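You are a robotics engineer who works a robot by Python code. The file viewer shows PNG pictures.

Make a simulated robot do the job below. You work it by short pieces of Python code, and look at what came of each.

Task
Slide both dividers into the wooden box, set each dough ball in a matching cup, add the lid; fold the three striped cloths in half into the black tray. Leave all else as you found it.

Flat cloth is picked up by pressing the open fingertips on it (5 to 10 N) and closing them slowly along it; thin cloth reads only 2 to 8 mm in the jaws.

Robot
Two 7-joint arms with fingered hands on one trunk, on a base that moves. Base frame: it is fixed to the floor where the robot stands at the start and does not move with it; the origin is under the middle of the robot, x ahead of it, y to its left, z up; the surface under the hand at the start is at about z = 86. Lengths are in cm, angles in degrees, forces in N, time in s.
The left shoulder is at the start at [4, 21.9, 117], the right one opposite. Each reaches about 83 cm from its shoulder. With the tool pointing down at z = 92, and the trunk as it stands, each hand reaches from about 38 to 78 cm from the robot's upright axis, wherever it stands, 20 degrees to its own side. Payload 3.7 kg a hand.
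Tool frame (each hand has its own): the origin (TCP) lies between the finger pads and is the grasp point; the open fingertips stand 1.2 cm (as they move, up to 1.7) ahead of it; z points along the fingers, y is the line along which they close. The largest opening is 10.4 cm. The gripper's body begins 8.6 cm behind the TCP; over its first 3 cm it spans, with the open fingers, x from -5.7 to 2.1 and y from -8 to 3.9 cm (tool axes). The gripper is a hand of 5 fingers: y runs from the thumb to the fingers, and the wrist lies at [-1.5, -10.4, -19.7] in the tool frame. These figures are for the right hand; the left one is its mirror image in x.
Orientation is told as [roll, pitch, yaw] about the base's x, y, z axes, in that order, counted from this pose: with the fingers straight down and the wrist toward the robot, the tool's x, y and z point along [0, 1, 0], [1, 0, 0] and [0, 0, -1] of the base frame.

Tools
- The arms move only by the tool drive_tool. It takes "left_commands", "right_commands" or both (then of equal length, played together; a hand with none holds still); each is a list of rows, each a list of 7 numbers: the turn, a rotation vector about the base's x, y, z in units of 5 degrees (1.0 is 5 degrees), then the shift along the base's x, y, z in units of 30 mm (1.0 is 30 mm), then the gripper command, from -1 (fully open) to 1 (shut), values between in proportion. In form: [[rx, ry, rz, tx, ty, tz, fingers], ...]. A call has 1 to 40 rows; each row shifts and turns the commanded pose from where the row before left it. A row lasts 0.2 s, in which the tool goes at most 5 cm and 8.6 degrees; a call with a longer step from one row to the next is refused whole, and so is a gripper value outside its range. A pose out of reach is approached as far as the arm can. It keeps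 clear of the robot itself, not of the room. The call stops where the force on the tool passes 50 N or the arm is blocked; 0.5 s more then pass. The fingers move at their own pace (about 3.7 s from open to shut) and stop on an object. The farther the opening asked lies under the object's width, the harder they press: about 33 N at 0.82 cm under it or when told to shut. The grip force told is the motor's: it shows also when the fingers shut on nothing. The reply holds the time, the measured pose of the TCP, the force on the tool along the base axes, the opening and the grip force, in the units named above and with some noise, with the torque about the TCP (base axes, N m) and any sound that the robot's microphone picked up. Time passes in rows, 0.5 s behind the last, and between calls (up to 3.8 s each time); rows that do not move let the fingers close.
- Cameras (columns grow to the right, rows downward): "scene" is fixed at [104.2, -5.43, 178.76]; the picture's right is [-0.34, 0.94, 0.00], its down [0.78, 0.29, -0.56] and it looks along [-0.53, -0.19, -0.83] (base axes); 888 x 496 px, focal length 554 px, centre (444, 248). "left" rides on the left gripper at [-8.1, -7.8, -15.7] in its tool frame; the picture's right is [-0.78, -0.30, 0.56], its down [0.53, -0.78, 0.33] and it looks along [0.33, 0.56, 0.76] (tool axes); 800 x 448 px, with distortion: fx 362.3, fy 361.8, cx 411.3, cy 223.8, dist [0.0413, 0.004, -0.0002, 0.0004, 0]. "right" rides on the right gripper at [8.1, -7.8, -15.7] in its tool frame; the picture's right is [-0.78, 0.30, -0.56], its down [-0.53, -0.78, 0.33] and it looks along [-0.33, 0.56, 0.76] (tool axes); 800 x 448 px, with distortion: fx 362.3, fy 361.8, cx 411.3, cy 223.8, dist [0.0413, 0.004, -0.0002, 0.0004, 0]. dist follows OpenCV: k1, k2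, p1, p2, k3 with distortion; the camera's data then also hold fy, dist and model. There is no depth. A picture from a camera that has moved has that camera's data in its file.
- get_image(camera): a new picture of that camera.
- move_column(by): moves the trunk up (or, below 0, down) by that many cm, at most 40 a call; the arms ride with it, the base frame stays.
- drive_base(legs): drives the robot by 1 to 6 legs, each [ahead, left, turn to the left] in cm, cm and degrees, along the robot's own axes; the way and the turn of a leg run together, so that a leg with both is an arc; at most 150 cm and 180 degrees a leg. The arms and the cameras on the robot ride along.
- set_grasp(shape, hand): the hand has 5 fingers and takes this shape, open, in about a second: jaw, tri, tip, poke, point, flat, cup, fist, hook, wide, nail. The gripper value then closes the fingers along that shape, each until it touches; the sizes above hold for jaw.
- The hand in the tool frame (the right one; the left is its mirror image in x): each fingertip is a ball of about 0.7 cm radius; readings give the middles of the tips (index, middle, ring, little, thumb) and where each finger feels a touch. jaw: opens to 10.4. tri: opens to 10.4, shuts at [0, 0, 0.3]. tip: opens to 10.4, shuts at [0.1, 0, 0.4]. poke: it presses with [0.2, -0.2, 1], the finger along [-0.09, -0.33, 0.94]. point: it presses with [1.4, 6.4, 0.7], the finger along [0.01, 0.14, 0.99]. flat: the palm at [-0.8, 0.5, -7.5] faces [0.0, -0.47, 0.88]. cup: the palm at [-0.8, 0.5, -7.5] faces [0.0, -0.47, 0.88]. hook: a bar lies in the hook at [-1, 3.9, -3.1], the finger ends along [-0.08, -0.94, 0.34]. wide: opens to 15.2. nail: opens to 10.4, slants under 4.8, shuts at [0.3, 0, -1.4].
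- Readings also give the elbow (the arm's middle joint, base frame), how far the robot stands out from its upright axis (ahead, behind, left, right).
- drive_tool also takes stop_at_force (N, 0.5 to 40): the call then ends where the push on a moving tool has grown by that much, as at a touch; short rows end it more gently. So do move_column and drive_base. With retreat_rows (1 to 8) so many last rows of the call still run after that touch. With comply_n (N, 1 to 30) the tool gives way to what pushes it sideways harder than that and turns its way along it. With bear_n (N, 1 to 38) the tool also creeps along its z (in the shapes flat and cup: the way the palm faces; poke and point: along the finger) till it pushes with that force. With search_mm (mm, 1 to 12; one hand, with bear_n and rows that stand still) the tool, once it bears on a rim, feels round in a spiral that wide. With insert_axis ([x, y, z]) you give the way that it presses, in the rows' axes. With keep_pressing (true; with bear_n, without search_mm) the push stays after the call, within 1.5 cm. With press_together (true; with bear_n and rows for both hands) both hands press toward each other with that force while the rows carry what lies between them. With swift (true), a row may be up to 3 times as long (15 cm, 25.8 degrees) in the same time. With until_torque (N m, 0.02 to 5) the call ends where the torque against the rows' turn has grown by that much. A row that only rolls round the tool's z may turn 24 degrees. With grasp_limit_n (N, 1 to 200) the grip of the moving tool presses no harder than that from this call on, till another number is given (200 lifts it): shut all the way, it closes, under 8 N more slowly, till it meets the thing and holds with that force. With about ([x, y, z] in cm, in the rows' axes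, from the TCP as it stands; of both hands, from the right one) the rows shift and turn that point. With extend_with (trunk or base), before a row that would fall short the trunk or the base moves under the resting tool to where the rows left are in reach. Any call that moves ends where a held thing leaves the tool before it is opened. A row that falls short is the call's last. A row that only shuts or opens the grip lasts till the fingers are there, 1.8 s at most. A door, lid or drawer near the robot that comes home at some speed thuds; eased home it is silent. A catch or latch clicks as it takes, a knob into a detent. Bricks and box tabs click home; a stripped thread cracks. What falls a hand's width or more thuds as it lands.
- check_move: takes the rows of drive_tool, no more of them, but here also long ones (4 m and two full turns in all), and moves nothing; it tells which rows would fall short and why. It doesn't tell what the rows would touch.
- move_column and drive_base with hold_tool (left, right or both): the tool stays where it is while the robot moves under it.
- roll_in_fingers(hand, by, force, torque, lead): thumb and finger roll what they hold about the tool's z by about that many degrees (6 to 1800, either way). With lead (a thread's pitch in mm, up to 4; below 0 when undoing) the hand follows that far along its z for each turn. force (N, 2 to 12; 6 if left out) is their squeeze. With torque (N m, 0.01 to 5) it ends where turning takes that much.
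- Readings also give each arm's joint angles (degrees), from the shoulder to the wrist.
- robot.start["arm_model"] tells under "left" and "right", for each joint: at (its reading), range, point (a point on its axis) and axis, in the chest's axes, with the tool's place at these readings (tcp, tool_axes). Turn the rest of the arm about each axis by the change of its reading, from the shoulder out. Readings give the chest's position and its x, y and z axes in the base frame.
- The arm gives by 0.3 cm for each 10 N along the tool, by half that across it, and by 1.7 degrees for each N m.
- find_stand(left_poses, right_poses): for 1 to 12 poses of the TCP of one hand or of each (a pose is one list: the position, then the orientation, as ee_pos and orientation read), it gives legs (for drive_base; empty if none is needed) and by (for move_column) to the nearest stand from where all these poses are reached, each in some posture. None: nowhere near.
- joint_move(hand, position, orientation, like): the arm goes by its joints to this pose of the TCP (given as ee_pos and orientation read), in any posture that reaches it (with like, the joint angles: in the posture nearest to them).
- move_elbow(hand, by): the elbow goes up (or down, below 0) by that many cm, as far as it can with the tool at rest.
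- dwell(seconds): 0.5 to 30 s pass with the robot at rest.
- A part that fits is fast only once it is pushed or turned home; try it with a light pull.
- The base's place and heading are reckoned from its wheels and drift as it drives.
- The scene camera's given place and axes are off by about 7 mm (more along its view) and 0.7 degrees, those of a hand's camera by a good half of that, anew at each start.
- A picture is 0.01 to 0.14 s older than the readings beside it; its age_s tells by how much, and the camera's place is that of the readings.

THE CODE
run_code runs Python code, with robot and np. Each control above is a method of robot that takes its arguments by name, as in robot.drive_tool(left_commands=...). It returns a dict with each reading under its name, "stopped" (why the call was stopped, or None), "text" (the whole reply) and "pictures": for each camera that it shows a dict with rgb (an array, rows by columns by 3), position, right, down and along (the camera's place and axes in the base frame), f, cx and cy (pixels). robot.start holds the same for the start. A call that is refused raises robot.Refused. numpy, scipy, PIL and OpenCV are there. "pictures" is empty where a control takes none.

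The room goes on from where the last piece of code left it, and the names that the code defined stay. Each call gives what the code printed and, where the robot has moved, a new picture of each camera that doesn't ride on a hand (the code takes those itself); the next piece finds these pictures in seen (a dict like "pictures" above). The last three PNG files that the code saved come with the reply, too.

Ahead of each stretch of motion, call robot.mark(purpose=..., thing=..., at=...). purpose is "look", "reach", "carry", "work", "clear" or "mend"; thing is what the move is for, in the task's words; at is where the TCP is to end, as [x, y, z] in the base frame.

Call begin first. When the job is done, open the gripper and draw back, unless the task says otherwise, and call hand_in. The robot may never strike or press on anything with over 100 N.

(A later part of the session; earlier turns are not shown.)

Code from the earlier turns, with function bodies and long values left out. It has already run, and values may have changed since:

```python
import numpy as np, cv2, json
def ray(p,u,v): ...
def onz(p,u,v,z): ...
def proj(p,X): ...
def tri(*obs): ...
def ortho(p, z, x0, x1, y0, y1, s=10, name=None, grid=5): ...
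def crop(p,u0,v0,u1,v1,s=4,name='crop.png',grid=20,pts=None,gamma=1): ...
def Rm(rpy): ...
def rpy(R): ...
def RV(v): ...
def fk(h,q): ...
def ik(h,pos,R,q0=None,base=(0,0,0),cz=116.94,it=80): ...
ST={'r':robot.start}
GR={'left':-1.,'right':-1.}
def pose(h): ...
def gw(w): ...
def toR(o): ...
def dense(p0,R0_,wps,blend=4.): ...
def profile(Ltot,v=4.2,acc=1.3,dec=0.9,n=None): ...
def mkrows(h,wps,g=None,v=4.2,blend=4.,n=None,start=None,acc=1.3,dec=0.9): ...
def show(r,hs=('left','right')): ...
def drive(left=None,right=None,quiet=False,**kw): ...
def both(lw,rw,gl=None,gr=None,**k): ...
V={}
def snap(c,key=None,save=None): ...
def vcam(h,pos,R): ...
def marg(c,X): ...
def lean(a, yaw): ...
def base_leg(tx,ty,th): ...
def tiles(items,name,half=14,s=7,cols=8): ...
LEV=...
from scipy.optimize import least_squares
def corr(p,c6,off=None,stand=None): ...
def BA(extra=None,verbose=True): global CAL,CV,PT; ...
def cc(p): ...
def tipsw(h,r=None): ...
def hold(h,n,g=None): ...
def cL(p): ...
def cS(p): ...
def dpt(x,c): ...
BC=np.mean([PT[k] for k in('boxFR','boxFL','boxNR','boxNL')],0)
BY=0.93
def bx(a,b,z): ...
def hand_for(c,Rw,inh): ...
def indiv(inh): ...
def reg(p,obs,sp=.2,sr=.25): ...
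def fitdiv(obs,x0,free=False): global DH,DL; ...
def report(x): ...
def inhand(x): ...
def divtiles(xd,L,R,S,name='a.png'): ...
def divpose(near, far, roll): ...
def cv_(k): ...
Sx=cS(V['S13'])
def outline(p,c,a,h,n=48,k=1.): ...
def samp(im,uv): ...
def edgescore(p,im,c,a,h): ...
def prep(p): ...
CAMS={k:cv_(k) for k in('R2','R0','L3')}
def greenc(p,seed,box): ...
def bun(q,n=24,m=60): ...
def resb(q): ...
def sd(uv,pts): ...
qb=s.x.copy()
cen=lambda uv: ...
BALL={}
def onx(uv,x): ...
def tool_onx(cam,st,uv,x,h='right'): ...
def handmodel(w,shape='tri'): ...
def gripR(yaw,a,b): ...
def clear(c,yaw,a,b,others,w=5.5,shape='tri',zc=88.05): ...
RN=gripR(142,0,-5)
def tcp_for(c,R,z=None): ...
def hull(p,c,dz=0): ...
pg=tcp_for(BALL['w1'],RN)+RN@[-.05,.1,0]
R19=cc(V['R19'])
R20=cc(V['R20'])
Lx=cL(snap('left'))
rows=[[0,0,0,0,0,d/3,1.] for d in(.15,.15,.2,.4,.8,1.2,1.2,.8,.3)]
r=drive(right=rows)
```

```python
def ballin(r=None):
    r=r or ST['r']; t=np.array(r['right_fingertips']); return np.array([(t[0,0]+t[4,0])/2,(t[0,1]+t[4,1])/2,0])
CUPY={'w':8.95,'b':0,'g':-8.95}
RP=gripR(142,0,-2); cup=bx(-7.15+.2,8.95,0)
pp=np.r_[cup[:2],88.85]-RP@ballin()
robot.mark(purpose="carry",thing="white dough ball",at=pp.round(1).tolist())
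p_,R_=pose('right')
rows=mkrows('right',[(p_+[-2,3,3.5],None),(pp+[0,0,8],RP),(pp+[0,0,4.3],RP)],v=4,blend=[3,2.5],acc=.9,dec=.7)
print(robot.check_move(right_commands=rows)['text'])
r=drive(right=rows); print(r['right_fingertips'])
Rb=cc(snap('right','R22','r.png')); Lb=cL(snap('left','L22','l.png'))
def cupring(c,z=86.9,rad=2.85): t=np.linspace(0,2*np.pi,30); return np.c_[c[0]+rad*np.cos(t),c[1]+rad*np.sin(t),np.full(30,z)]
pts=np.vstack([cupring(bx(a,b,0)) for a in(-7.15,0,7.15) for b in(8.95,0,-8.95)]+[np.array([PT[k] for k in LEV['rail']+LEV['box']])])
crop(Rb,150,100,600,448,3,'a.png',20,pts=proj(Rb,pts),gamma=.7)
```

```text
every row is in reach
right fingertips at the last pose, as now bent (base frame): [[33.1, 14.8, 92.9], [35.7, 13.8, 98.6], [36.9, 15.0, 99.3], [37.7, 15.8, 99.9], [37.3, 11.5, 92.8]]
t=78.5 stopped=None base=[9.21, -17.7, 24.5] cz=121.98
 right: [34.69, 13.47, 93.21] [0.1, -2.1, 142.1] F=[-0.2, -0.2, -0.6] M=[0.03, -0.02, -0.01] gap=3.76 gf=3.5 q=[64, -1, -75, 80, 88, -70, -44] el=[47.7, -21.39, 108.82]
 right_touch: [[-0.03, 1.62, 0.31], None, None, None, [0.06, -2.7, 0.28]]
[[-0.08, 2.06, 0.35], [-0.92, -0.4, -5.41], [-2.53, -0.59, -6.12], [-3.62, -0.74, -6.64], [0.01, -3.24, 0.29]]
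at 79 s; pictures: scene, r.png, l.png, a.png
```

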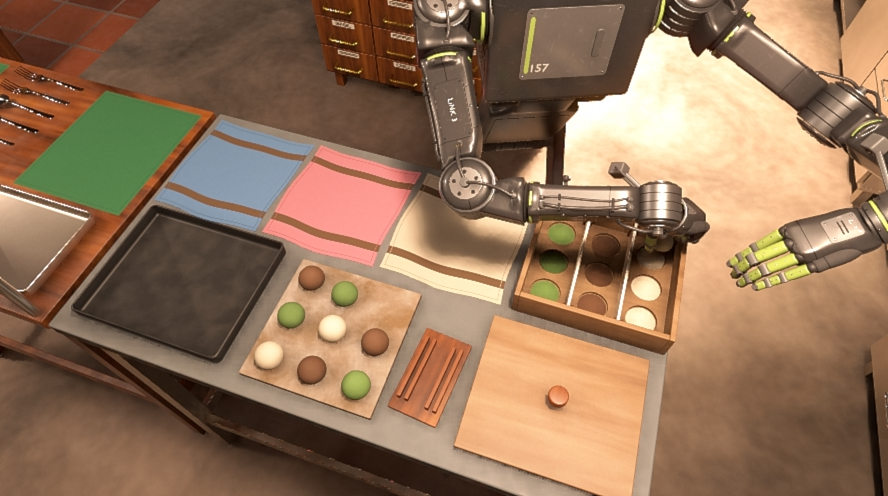

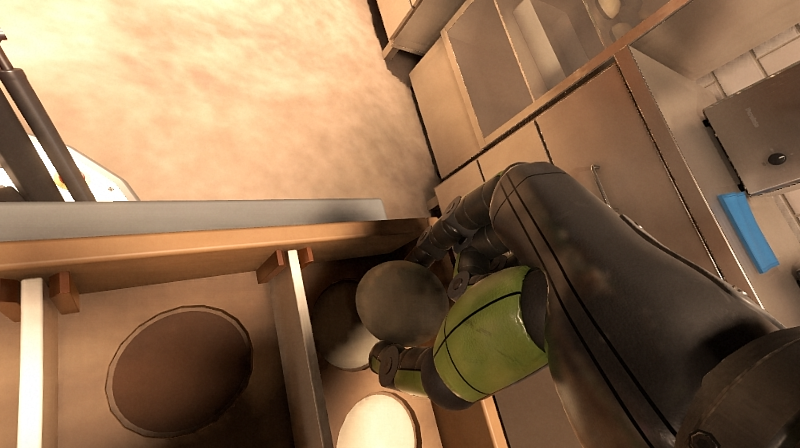

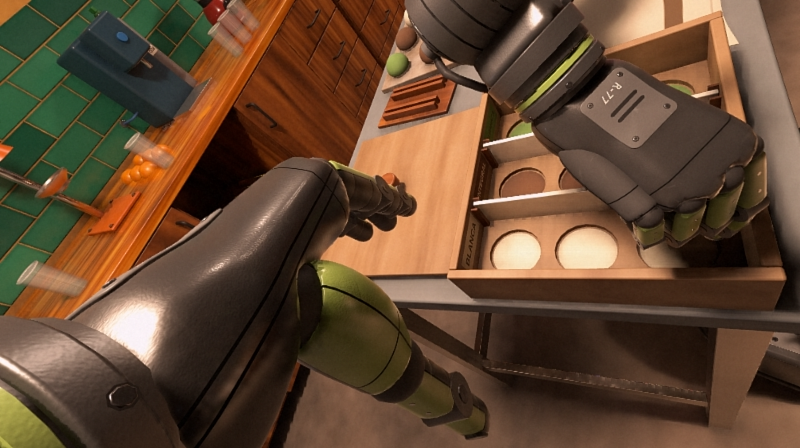

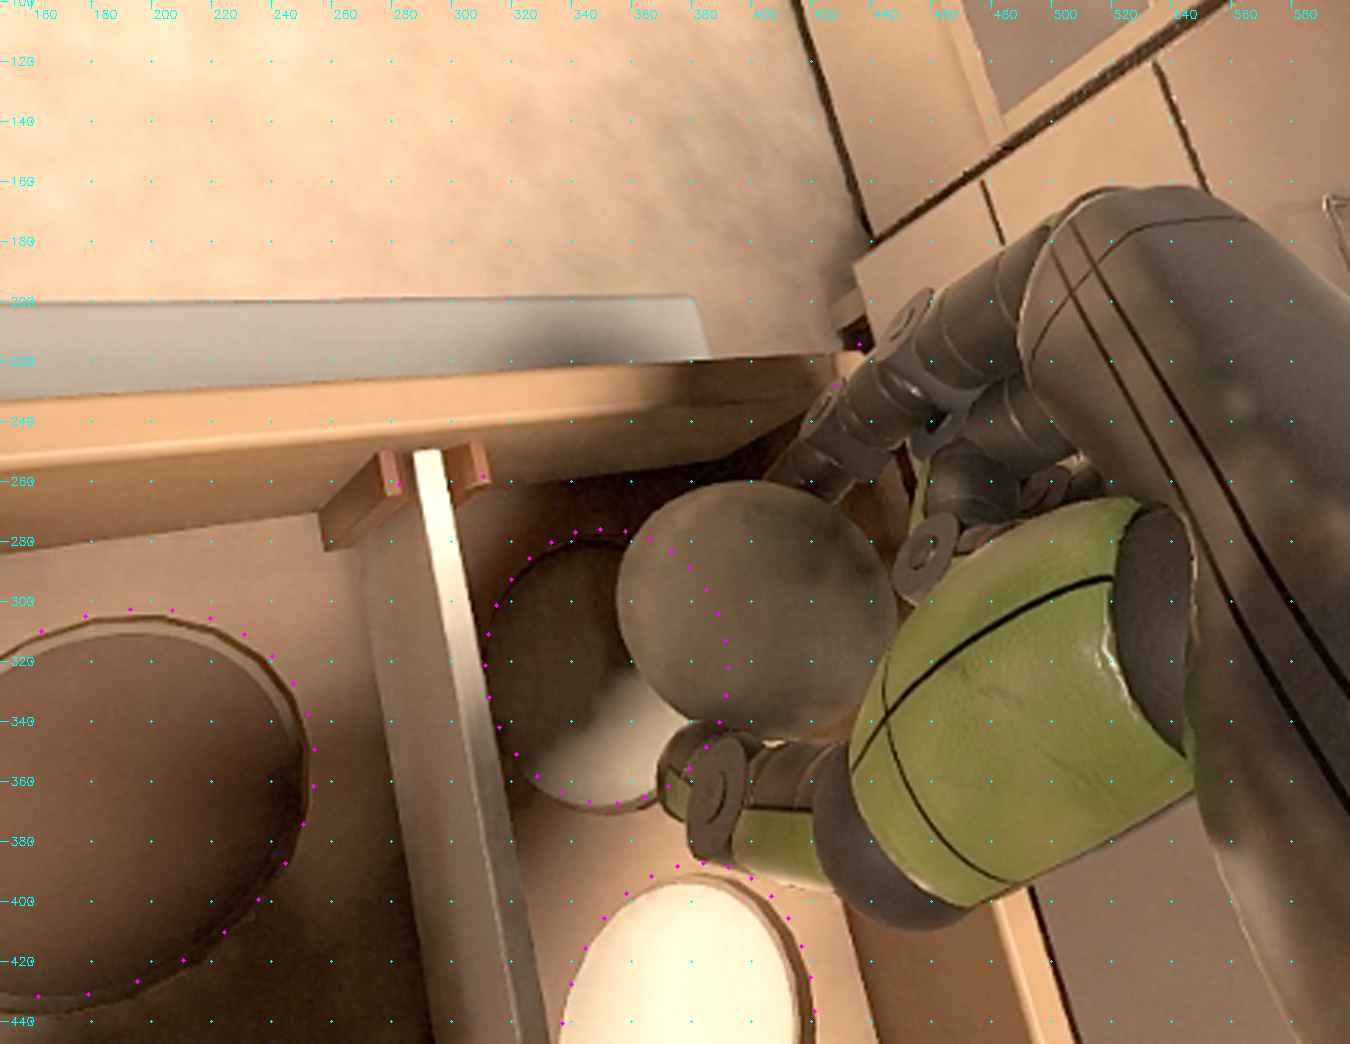

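```python
pp=pp+[.2,0,0]
r=drive(right=mkrows('right',[(pp+[0,0,2.5],RP),(pp,RP)],v=1.2,blend=1,acc=.6,dec=.4),stop_at_force=3.5); print(r['right_fingertips'])
Rb=cc(snap('right','R23','r.png')); Lb=cL(snap('left','L23','l.png'))
```

```text
t=81.1 stopped=stopped in row 6 (right hand): the force on the tool changed by as much as was asked; the commanded pose now lies on the row's line, as far along as the tool got base=[9.21, -17.7, 24.5] cz=121.98
 right: [34.93, 13.64, 89.19] [0.0, -2.2, 142.2] F=[0.3, -0.9, 1.4] M=[0.12, 0.01, -0.02] gap=3.76 gf=3.3 q=[61, -1, -76, 77, 86, -68, -49] el=[46.7, -21.59, 106.9]
 right_touch: [[0.04, 1.58, 0.3], None, [-3.2, 2.2, -2.79], None, [0.12, -2.73, 0.34]]
[[-0.08, 2.06, 0.35], [-0.92, -0.4, -5.41], [-2.51, -0.54, -6.17], [-3.62, -0.74, -6.64], [0.01, -3.24, 0.29]]
at 81 s; pictures: scene, r.png, l.png
```

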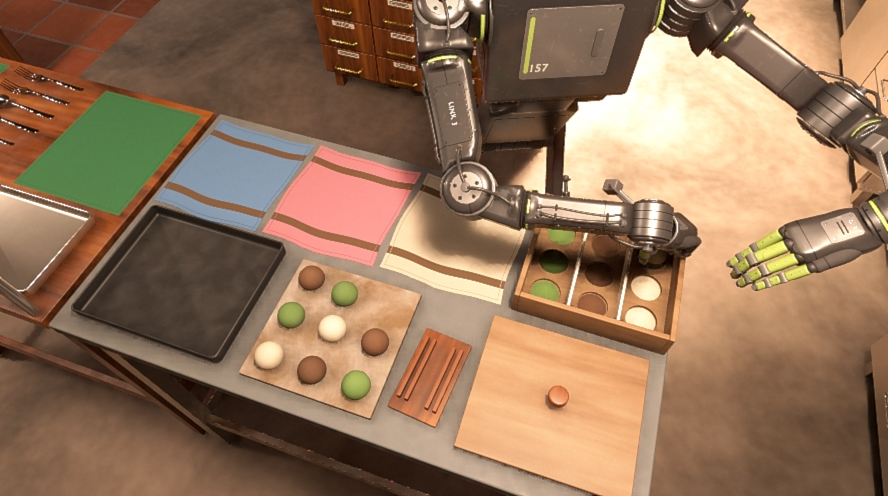

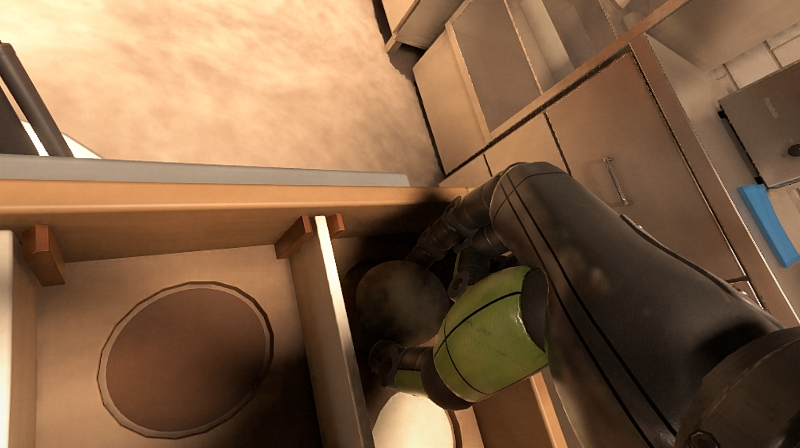

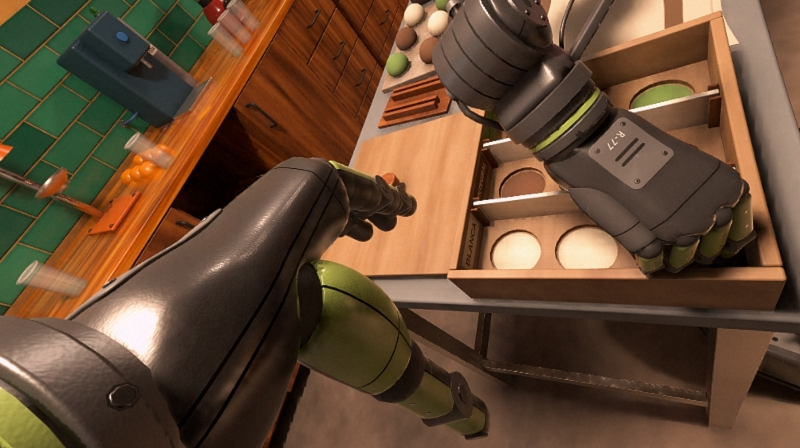

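```python
p_,R_=pose('right'); bi=ballin(); cb=p_+R_@(bi+[0,0,.35])
RP2=gripR(142,-7,-1); p2=cb+[0,0,-.3]-RP2@(bi+[0,0,.35])
r=drive(right=mkrows('right',[(p2,RP2)],v=1.5,acc=1.2,dec=1.2))
def release(w=5.6):
    p_,R_=pose('right'); bi=ballin(); sh=R_@[0,bi[1]+.15,0]
    return [[0,0,0,*(sh/3*f),gw(w)] for f in(.35,.35,.3,0)], p_+sh
robot.mark(purpose="clear",thing="white dough ball",at=(p2+[0,0,7]).round(1).tolist())
rows,pe=release(5.7)
r=drive(right=rows); print(r['right_fingertips'])
Rb=cc(snap('right','R24','r.png'))
```

```text
t=82.2 stopped=None base=[9.21, -17.7, 24.5] cz=121.98
 right: [34.98, 13.57, 88.88] [-6.9, -0.6, 141.9] F=[-0.1, 0.1, -0.3] M=[-0.02, -0.02, 0.01] gap=3.74 gf=3.0 q=[60, 1, -78, 84, 79, -64, -46] el=[47.19, -22.91, 106.6]
 right_touch: [[-0.13, 1.62, 0.34], None, None, None, [0.1, -2.61, 0.36]]
t=83.5 stopped=None base=[9.22, -17.7, 24.5] cz=121.97
 right: [35.42, 13.26, 88.85] [-6.8, -0.8, 141.7] F=[3.5, -0.6, 1.0] M=[0.02, 0.12, -0.04] gap=5.79 gf=0.0 q=[60, 2, -78, 84, 80, -64, -46] el=[47.4, -23.29, 106.48]
 right_touch: [[0.87, 4.81, -3.29], None, None, None, None]
[[0.09, 3.56, 0.31], [-0.89, -0.41, -4.74], [-2.48, -0.72, -5.55], [-3.65, -0.85, -6.24], [-0.05, -3.58, 0.25]]
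at 83 s; pictures: scene, r.png
```

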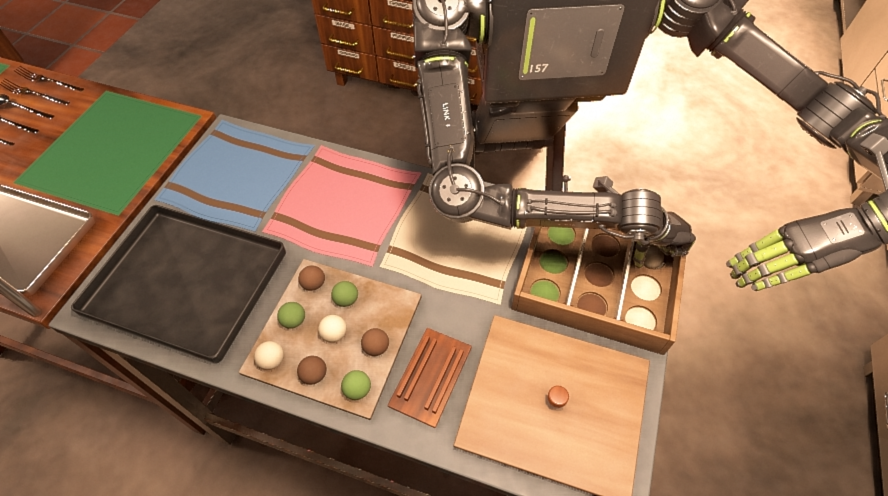

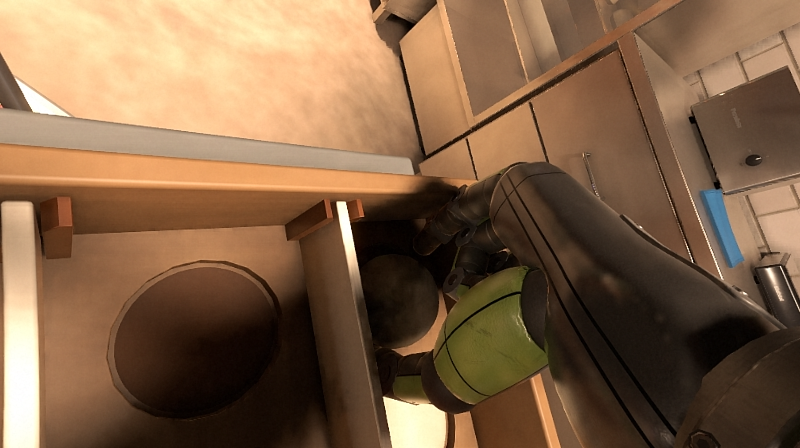

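```python
NAME={'w':'white dough ball','b':'brown dough ball','g':'green dough ball'}
def pick(k,R,first=None,z=88.92,off=(0,0,0),lim=3.2):
    p_,R_=pose('right'); pg=np.r_[BALL[k],z]+np.array(off)-R@[0,-.15,0]
    robot.mark(purpose="reach",thing=NAME[k[0]],at=pg.round(1).tolist())
    up=p_+(np.array(first) if first is not None else 0)
    wps=([(up+[0,0,1.2],None)] if first is not None else [])+[(up+[0,0,8],None),(pg+[0,0,8.5],R),(pg,R)]
    g0=GR['right']
    rows=mkrows('right',wps,g=lambda u:g0 if u<.15 else gw(6.5),v=4.2,blend=([.6] if first is not None else [])+[3.5,3.5],acc=.9,dec=.6)
    t=robot.check_move(right_commands=rows)['text']
    if not t.startswith('every'): print(t); return None
    r=drive(right=rows+hold('right',1,1.0),grasp_limit_n=lim); print(r['right_fingertips']); return r
r=pick('g1',gripR(142,0,0),first=[.25,0,0])
Rb=cc(snap('right','R25','r.png')); Lb=cL(snap('left','L25')); crop(Lb,440,0,800,310,3,'a.png',0,pts=proj(Lb,np.array([PT[k] for k in LEV['box']])))
```

```text
t=90.5 stopped=None base=[9.21, -17.7, 24.5] cz=121.98
 right: [63.54, -39.82, 88.95] [-0.3, -0.2, 142.1] F=[0.3, -0.6, 0.8] M=[0.01, 0.03, 0.0] gap=4.2 gf=3.5 q=[51, 65, -57, 69, 110, -99, -117] el=[45.48, -55.9, 113.41]
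 right_touch: [[-0.11, 2.18, 0.36], None, None, None, [0.16, -2.51, 0.38]]
[[0.02, 2.85, 0.43], [-0.87, -0.42, -5.3], [-2.44, -0.56, -5.97], [-3.58, -0.74, -6.6], [0.04, -3.1, 0.26]]
at 91 s; pictures: scene, r.png, a.png
```

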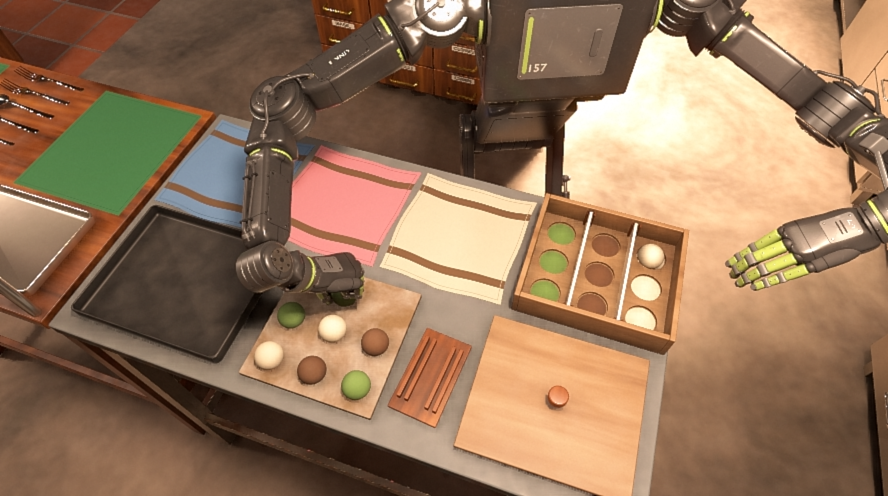

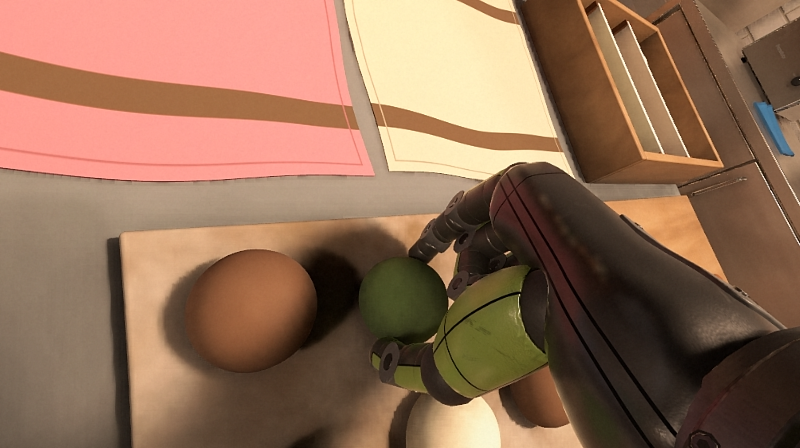

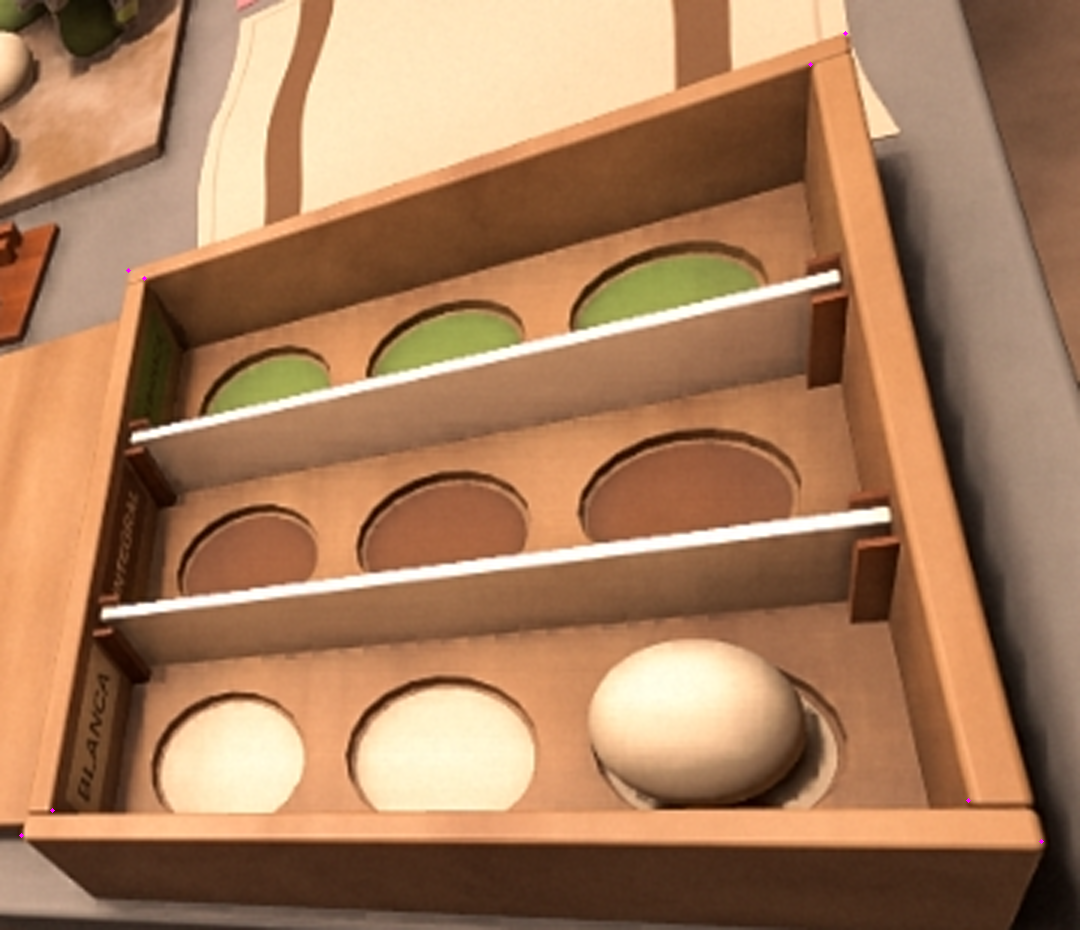

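```python
def tobox(p): return (RV([0,0,-BY])@(np.r_[p[:2],0]-[BC[0],BC[1],0]))[:2].round(2)
Sb=cS(snap('scene'))
s=least_squares(lambda q:np.r_[sd(proj(Lb,bun([*q,*qb[3:]])),[(636,239),(673,213),(708,240),(672,267.5),(645,221),(698,221)])],[35.5,13.3,87.7]); print(s.x.round(2),tobox(s.x),s.fun.round(1))
def carry(k,cx,R,off=(0,0),z=88.92,hover=4.2):
    cup=bx(cx+off[0],CUPY[k[0]]+off[1],0); pp=np.r_[cup[:2],z]-R@ballin()
    robot.mark(purpose="carry",thing=NAME[k[0]],at=pp.round(1).tolist())
    p_,R_=pose('right')
    rows=mkrows('right',[(p_+[0,0,8],None),(pp+[0,0,8],R),(pp+[0,0,hover],R)],v=4,blend=[3.5,2.5],acc=.7,dec=.7)
    t=robot.check_move(right_commands=rows)['text']
    if not t.startswith('every'): print(t); return None
    r=drive(right=rows); print(r['right_fingertips'])
    Rb=cc(snap('right','Rh'+k)); pts=np.vstack([cupring(bx(a,b,0)) for a in(-7.15,0,7.15) for b in(8.95,0,-8.95)]+[np.array([PT[k] for k in LEV['rail']+LEV['box']])])
    crop(Rb,100,100,600,448,3,'a.png',20,pts=proj(Rb,pts),gamma=.7)
    return cup,R,z
job=carry('g1',-7.15,gripR(140,0,-1),off=(.3,0))
```

```text
[35.37 13.18 87.52] [-6.81  8.93] [ 0.1 -0.8 -0.  -0.2  0.2  0.5]
t=95.6 stopped=None base=[9.21, -17.7, 24.5] cz=122.02
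 right: [35.48, -4.6, 93.13] [-0.1, -0.7, 140.0] F=[0.1, -0.2, -0.5] M=[0.01, 0.0, 0.0] gap=4.11 gf=3.5 q=[57, 30, -72, 119, 86, -71, -35] el=[50.51, -38.7, 107.32]
 right_touch: [[-0.04, 1.95, 0.37], None, None, None, [0.08, -2.34, 0.31]]
[[-0.02, 2.58, 0.34], [-0.87, -0.42, -5.3], [-2.44, -0.56, -5.97], [-3.58, -0.74, -6.6], [0.06, -2.93, 0.25]]
at 96 s; pictures: scene, a.png
```

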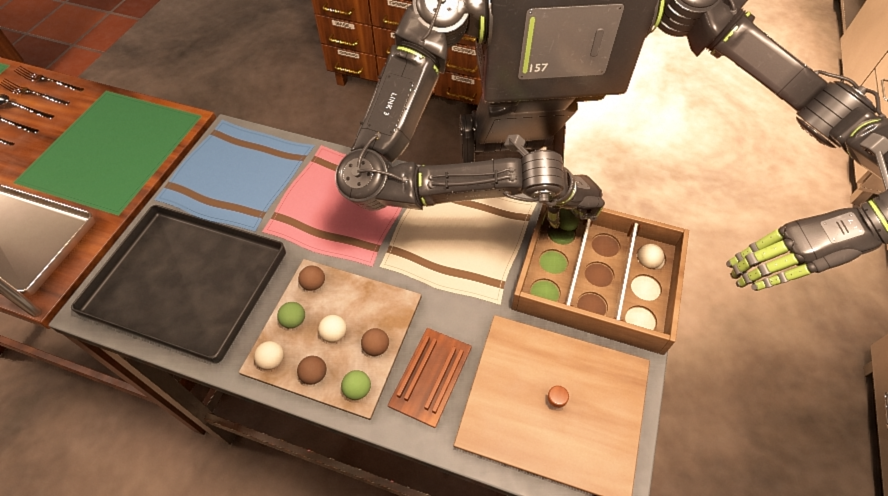

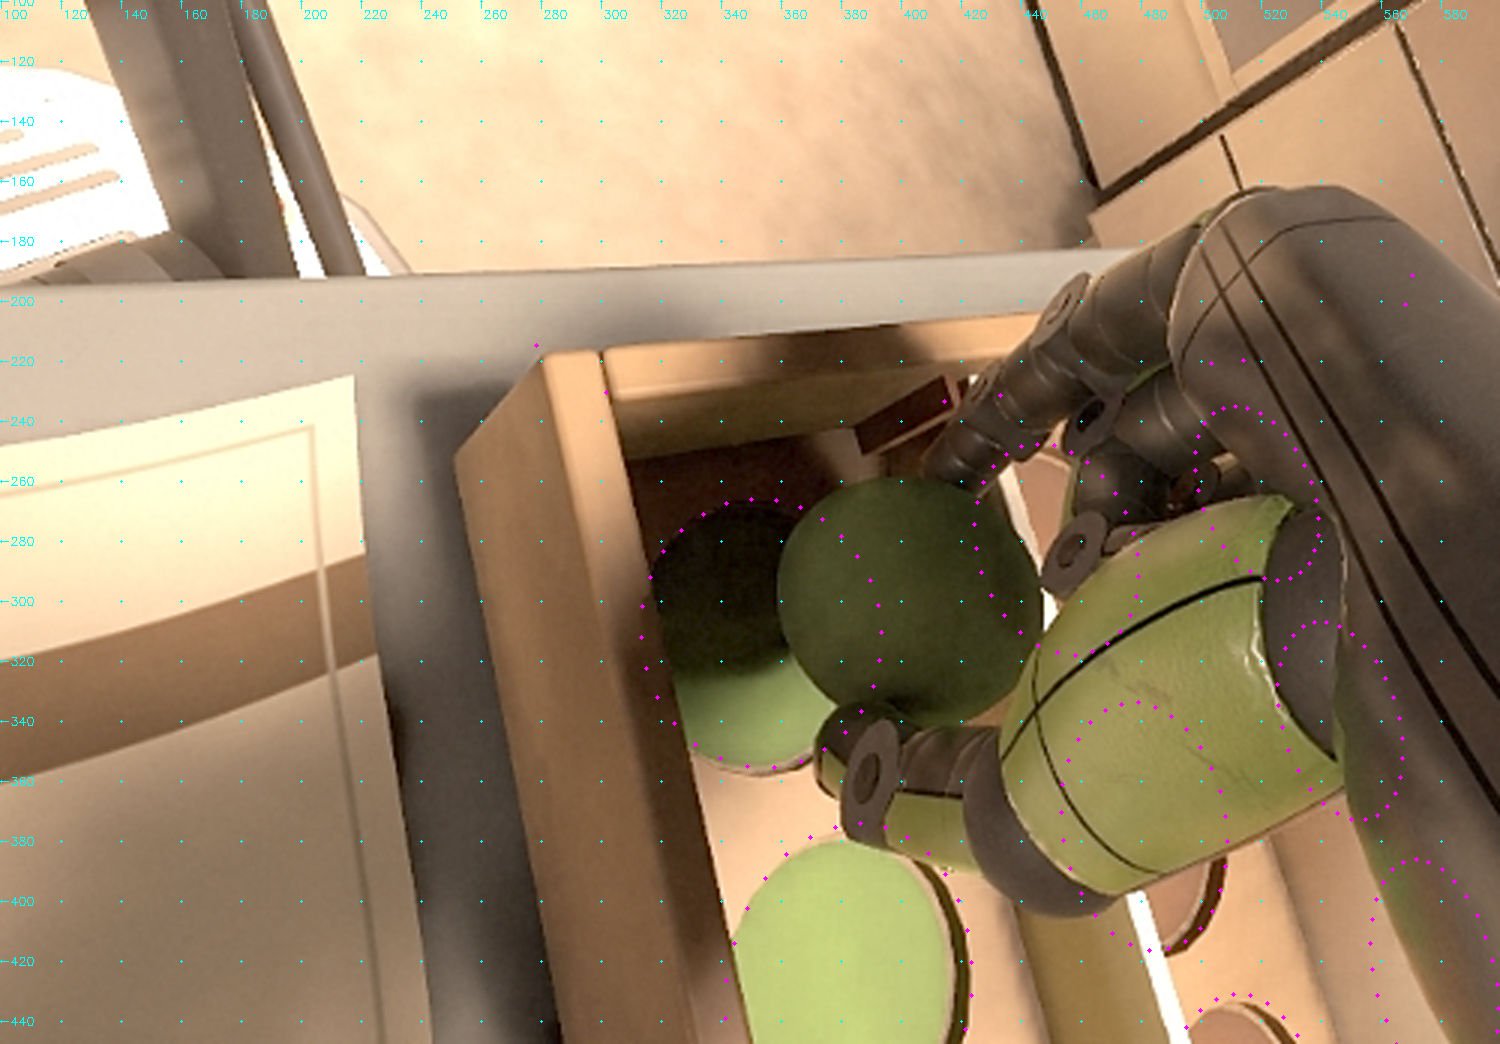

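```python
def setdown(job,k,corr_=(0,0,0),w=5.35):
    cup,R,z=job; pp=np.r_[cup[:2],z]-R@ballin()+np.array(corr_)
    r=drive(right=mkrows('right',[(pp+[0,0,2.5],R),(pp,R)],v=1.2,blend=1,acc=.6,dec=.4),stop_at_force=3.5)
    if r['right_ee_pos'][2]>pp[2]+.55 or r['right_finger_gap']<3: print('CHECK'); return False
    robot.mark(purpose="clear",thing=NAME[k[0]],at=(pp+[0,0,8]).round(1).tolist())
    rows,pe=release(w); r=drive(right=rows[:3]); return True
ok=setdown(job,'g1',(.15,0,0))
Rb=cc(snap('right',None,'r.png'))
```

```text
t=97.7 stopped=None base=[9.21, -17.7, 24.5] cz=122.02
 right: [35.62, -4.61, 88.97] [0.4, -0.9, 140.0] F=[0.0, 0.0, -0.2] M=[-0.02, -0.01, 0.01] gap=4.11 gf=3.0 q=[53, 31, -75, 115, 83, -68, -40] el=[49.38, -39.31, 105.49]
 right_touch: [[-0.05, 2.02, 0.4], None, None, None, [0.12, -2.28, 0.33]]
t=99.0 stopped=None base=[9.21, -17.7, 24.5] cz=122.02
 right: [35.71, -4.59, 88.99] [0.4, -0.9, 140.0] F=[0.0, -0.1, 0.2] M=[0.01, -0.01, 0.0] gap=5.3 gf=0.1 q=[53, 31, -75, 115, 83, -68, -40] el=[49.38, -39.31, 105.49]
at 99 s; pictures: scene, r.png
```

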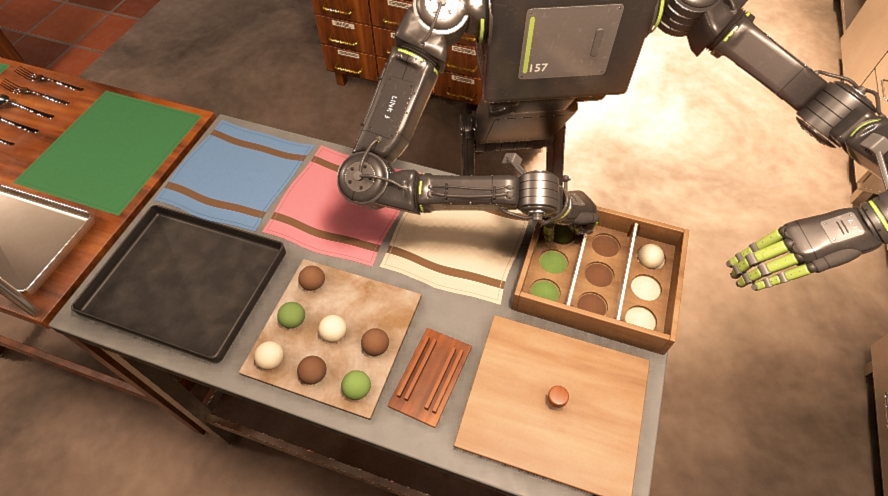

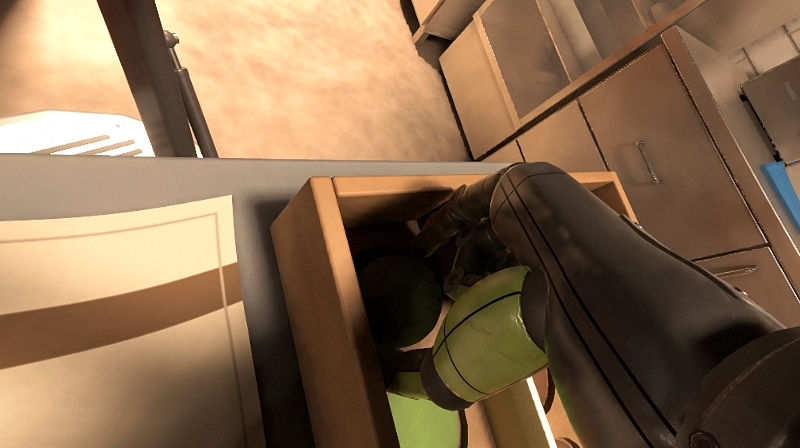

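```python
def held(r): return r is not None and 3.2<r['right_finger_gap']<5.1 and r['right_grasp_force']>2
r=pick('b1',gripR(125,0,0))
if held(r): job=carry('b1',-7.15,gripR(140,0,-1),off=(.3,0))
```

```text
t=105.8 stopped=None base=[9.21, -17.7, 24.5] cz=122.22
 right: [62.7, -47.21, 88.79] [-0.1, -0.5, 125.2] F=[0.1, -0.2, -0.2] M=[0.04, 0.03, 0.0] gap=4.22 gf=2.8 q=[43, 76, -55, 68, 119, -90, -115] el=[41.8, -60.19, 116.1]
 right_touch: [[0.04, 2.21, 0.38], None, None, None, [-0.11, -2.4, 0.28]]
[[0.08, 2.69, 0.42], [-0.94, -0.41, -5.34], [-2.49, -0.63, -6.09], [-3.71, -0.66, -6.57], [0.0, -2.98, 0.32]]
t=111.5 stopped=None base=[9.21, -17.7, 24.5] cz=122.06
 right: [35.39, 4.37, 93.21] [-0.2, -0.8, 139.6] F=[0.0, 0.2, -0.6] M=[-0.02, 0.01, 0.02] gap=4.06 gf=3.1 q=[61, 15, -74, 103, 85, -71, -36] el=[50.3, -30.01, 107.58]
 right_touch: [[0.03, 2.06, 0.39], None, None, None, [-0.08, -2.32, 0.36]]
[[-0.04, 2.58, 0.44], [-0.94, -0.41, -5.34], [-2.49, -0.63, -6.09], [-3.71, -0.66, -6.57], [-0.03, -2.96, 0.36]]
at 111 s; pictures: scene, a.png
```

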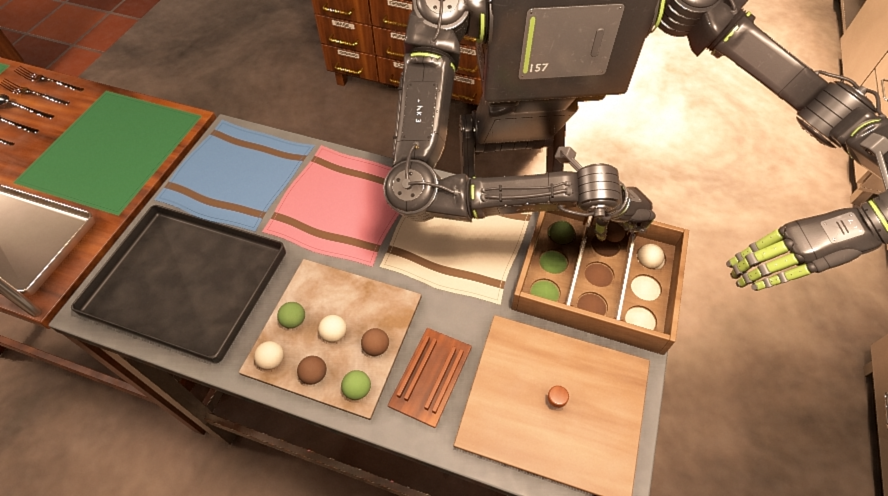

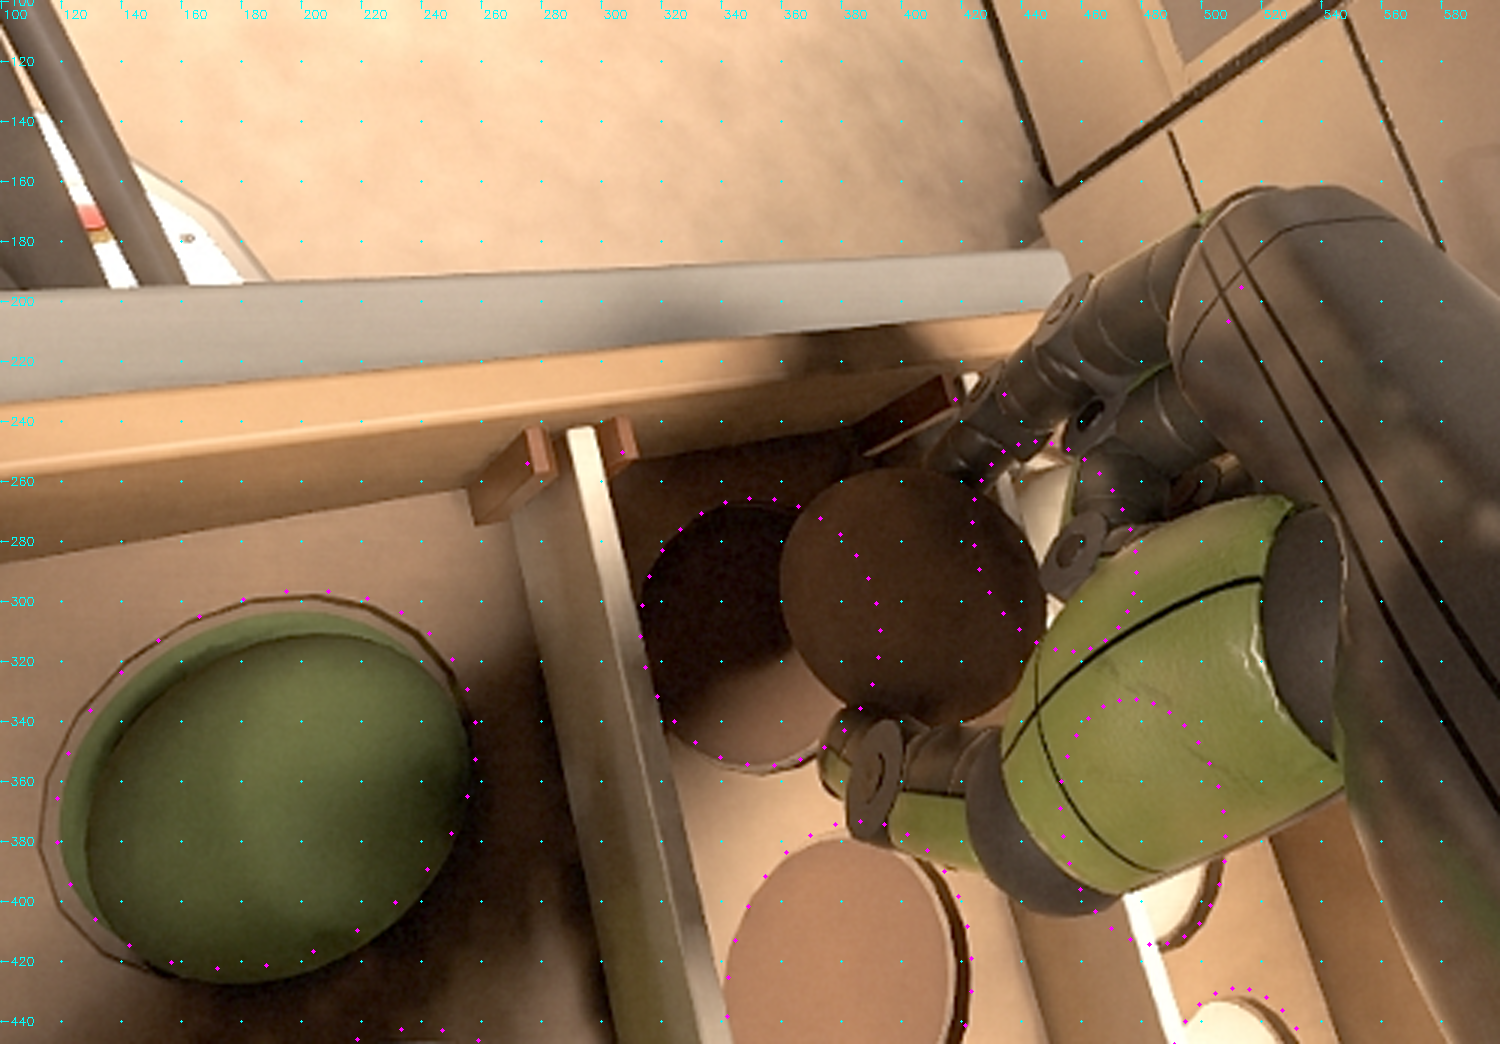

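```python
ok=setdown(job,'b1',(.15,0,0))
if ok:
    r=pick('b2',gripR(50,0,0))
    Rb=cc(snap('right',None,'r.png'))
```

```text
t=113.7 stopped=None base=[9.21, -17.7, 24.5] cz=122.06
 right: [35.5, 4.34, 88.85] [-0.1, -0.7, 140.1] F=[0.0, 0.1, -0.4] M=[-0.02, -0.01, 0.02] gap=4.06 gf=3.0 q=[57, 15, -77, 99, 83, -68, -40] el=[49.19, -30.5, 105.69]
 right_touch: [[0.01, 2.1, 0.28], None, None, None, [-0.09, -2.31, 0.31]]
t=115.4 stopped=None base=[9.21, -17.7, 24.5] cz=122.06
 right: [35.49, 4.35, 88.9] [-0.1, -0.8, 140.2] F=[0.1, 0.2, 0.1] M=[-0.03, 0.01, 0.02] gap=5.34 gf=0.0 q=[57, 15, -77, 99, 83, -68, -40] el=[49.3, -30.49, 105.7]
t=122.3 stopped=None base=[9.21, -17.7, 24.5] cz=122.0
 right: [70.97, -30.5, 88.88] [0.2, -0.1, 49.8] F=[0.1, -0.2, 0.0] M=[0.02, 0.01, 0.03] gap=4.47 gf=3.7 q=[45, 70, -57, 93, 80, -43, -8] el=[43.29, -58.4, 114.19]
 right_touch: [[0.08, 2.17, 0.24], None, None, None, [0.08, -2.51, 0.32]]
[[-0.03, 2.7, 0.44], [-0.99, -0.36, -5.29], [-2.49, -0.63, -6.0], [-3.57, -0.68, -6.61], [0.03, -3.1, 0.29]]
at 122 s; pictures: scene, r.png
```

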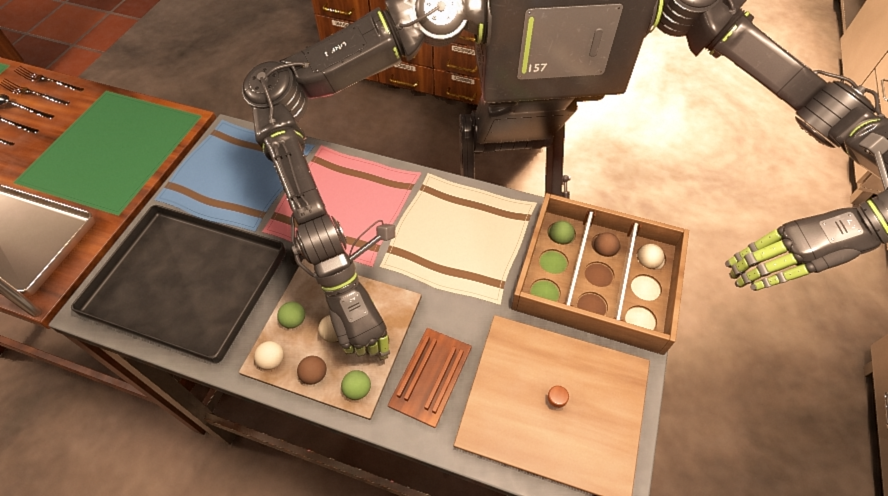

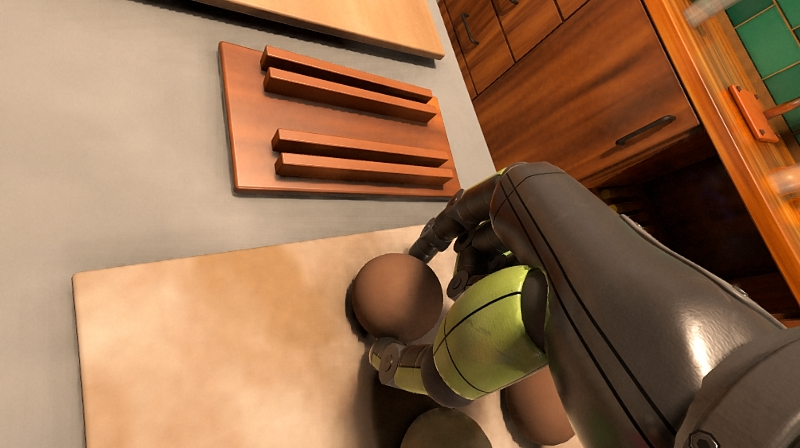

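```python
job=carry('b2',7.15,gripR(36,-3,-1),off=(-.3,-.1))
```

```text
t=126.7 stopped=None base=[9.21, -17.7, 24.5] cz=121.91
 right: [49.29, 4.67, 93.1] [-2.9, -0.9, 36.5] F=[-0.2, 0.2, -0.3] M=[-0.04, -0.01, 0.0] gap=4.19 gf=3.2 q=[59, 14, -75, 108, 26, -95, 68] el=[49.61, -29.6, 106.42]
 right_touch: [[-0.13, 1.99, 0.25], None, None, None, [0.04, -2.34, 0.29]]
[[-0.03, 2.61, 0.34], [-0.99, -0.36, -5.29], [-2.49, -0.63, -6.0], [-3.6, -0.76, -6.67], [0.13, -2.98, 0.34]]
at 127 s; pictures: scene, a.png
```

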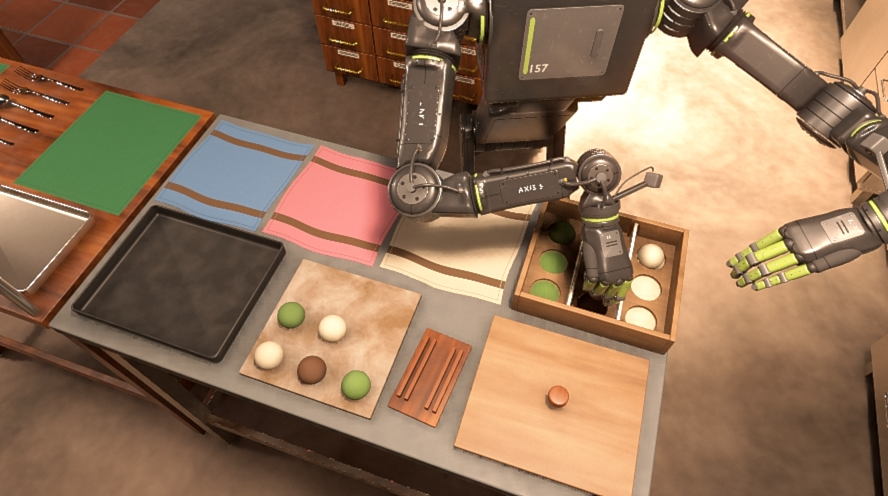

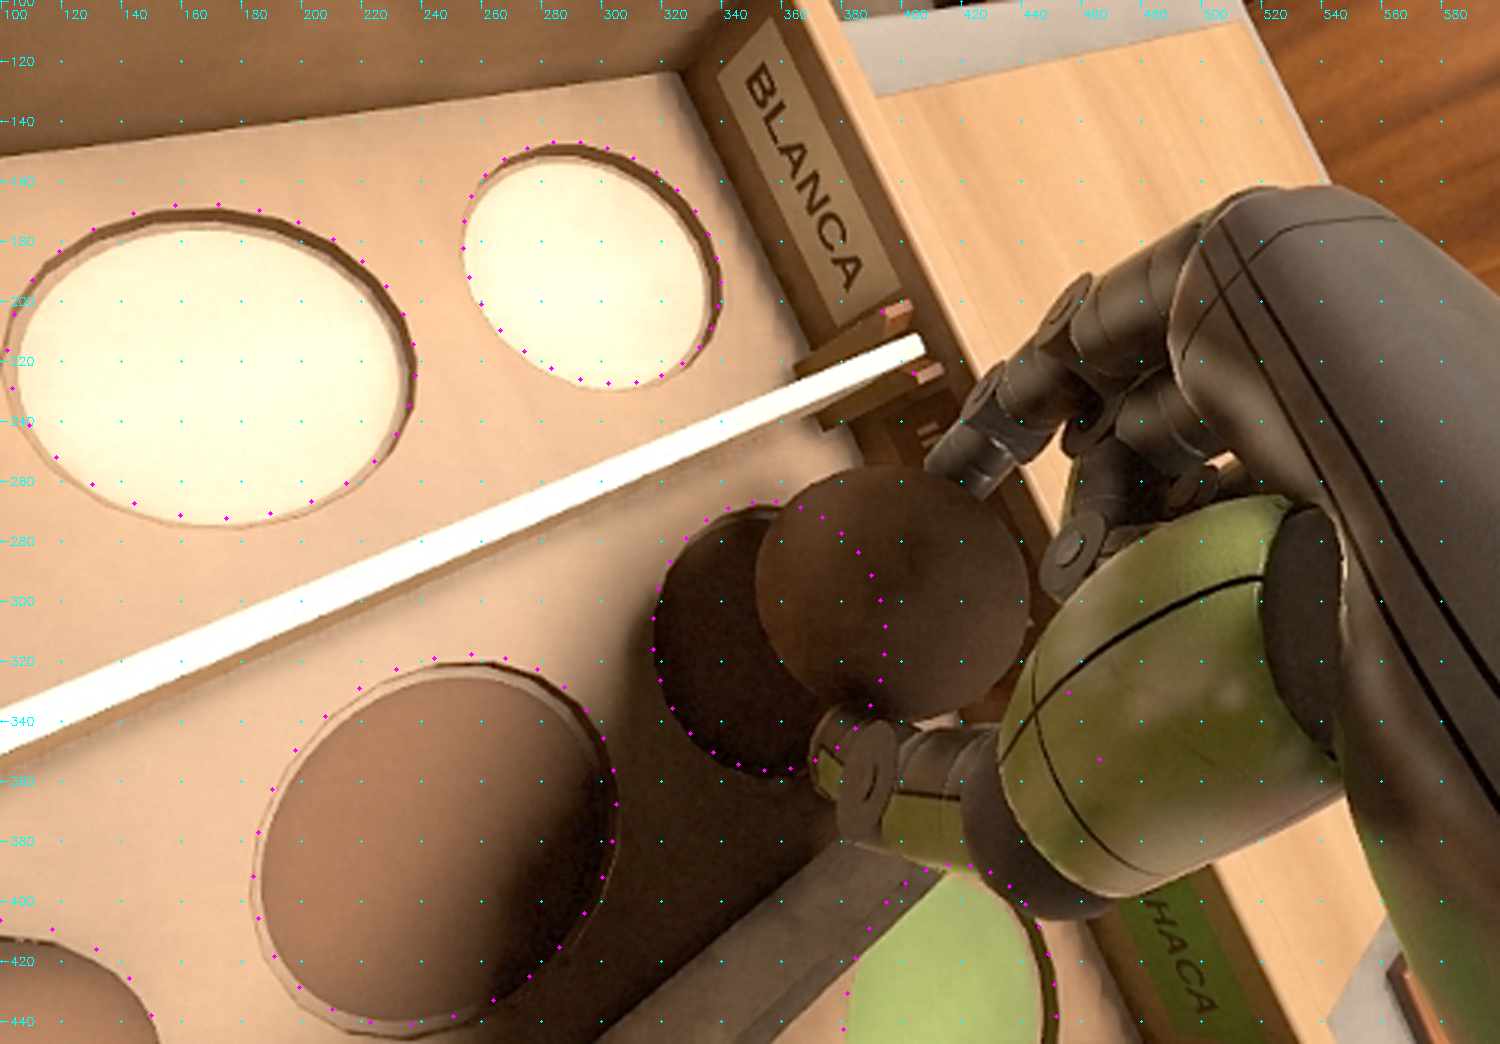

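```python
ok=setdown(job,'b2',(.05,-.3,0))
if ok:
    r=pick('w2',gripR(45,0,0),off=(-.1,.1,0))
    Rb=cc(snap('right',None,'r.png'))
    if held(r): job=carry('w2',7.15,gripR(36,-3,-1),off=(-.3,-.15))
```

```text
t=129.7 stopped=None base=[9.21, -17.7, 24.5] cz=121.95
 right: [49.51, 4.02, 88.93] [-3.1, -1.3, 36.0] F=[0.2, 0.2, -0.5] M=[-0.03, 0.04, 0.01] gap=4.08 gf=3.4 q=[56, 16, -79, 107, 21, -90, 70] el=[48.91, -30.89, 104.9]
 right_touch: [[-0.09, 1.97, 0.33], None, None, None, [0.16, -2.31, 0.34]]
t=131.2 stopped=None base=[9.21, -17.7, 24.5] cz=121.95
 right: [49.42, 3.99, 88.93] [-3.1, -1.2, 36.0] F=[0.1, 0.4, 0.0] M=[-0.04, 0.03, 0.0] gap=5.26 gf=0.0 q=[56, 16, -79, 107, 21, -90, 70] el=[48.91, -30.92, 104.8]
t=137.6 stopped=None base=[9.21, -17.7, 24.5] cz=121.97
 right: [71.06, -38.8, 88.82] [-0.1, -0.3, 44.5] F=[0.2, 0.2, 0.1] M=[-0.04, 0.04, 0.01] gap=4.49 gf=3.2 q=[41, 81, -58, 92, 92, -36, -16] el=[40.3, -61.62, 117.5]
 right_touch: [[0.1, 2.14, 0.31], None, None, None, [-0.08, -2.55, 0.24]]
[[0.01, 2.69, 0.43], [-0.85, -0.29, -5.32], [-2.46, -0.59, -6.11], [-3.76, -0.72, -6.64], [0.03, -3.11, 0.3]]
t=143.3 stopped=None base=[9.21, -17.7, 24.5] cz=121.97
 right: [49.17, 13.36, 93.16] [-2.9, -0.6, 36.6] F=[0.1, -0.1, -0.7] M=[0.01, 0.01, 0.02] gap=4.0 gf=2.8 q=[63, 0, -77, 88, 26, -90, 66] el=[47.61, -21.78, 108.19]
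 right_touch: [[-0.07, 2.0, 0.34], None, None, None, [-0.16, -2.39, 0.31]]
[[0.0, 2.46, 0.34], [-0.85, -0.29, -5.32], [-2.46, -0.59, -6.11], [-3.76, -0.72, -6.64], [-0.09, -3.0, 0.32]]
at 143 s; pictures: scene, r.png, a.png
```

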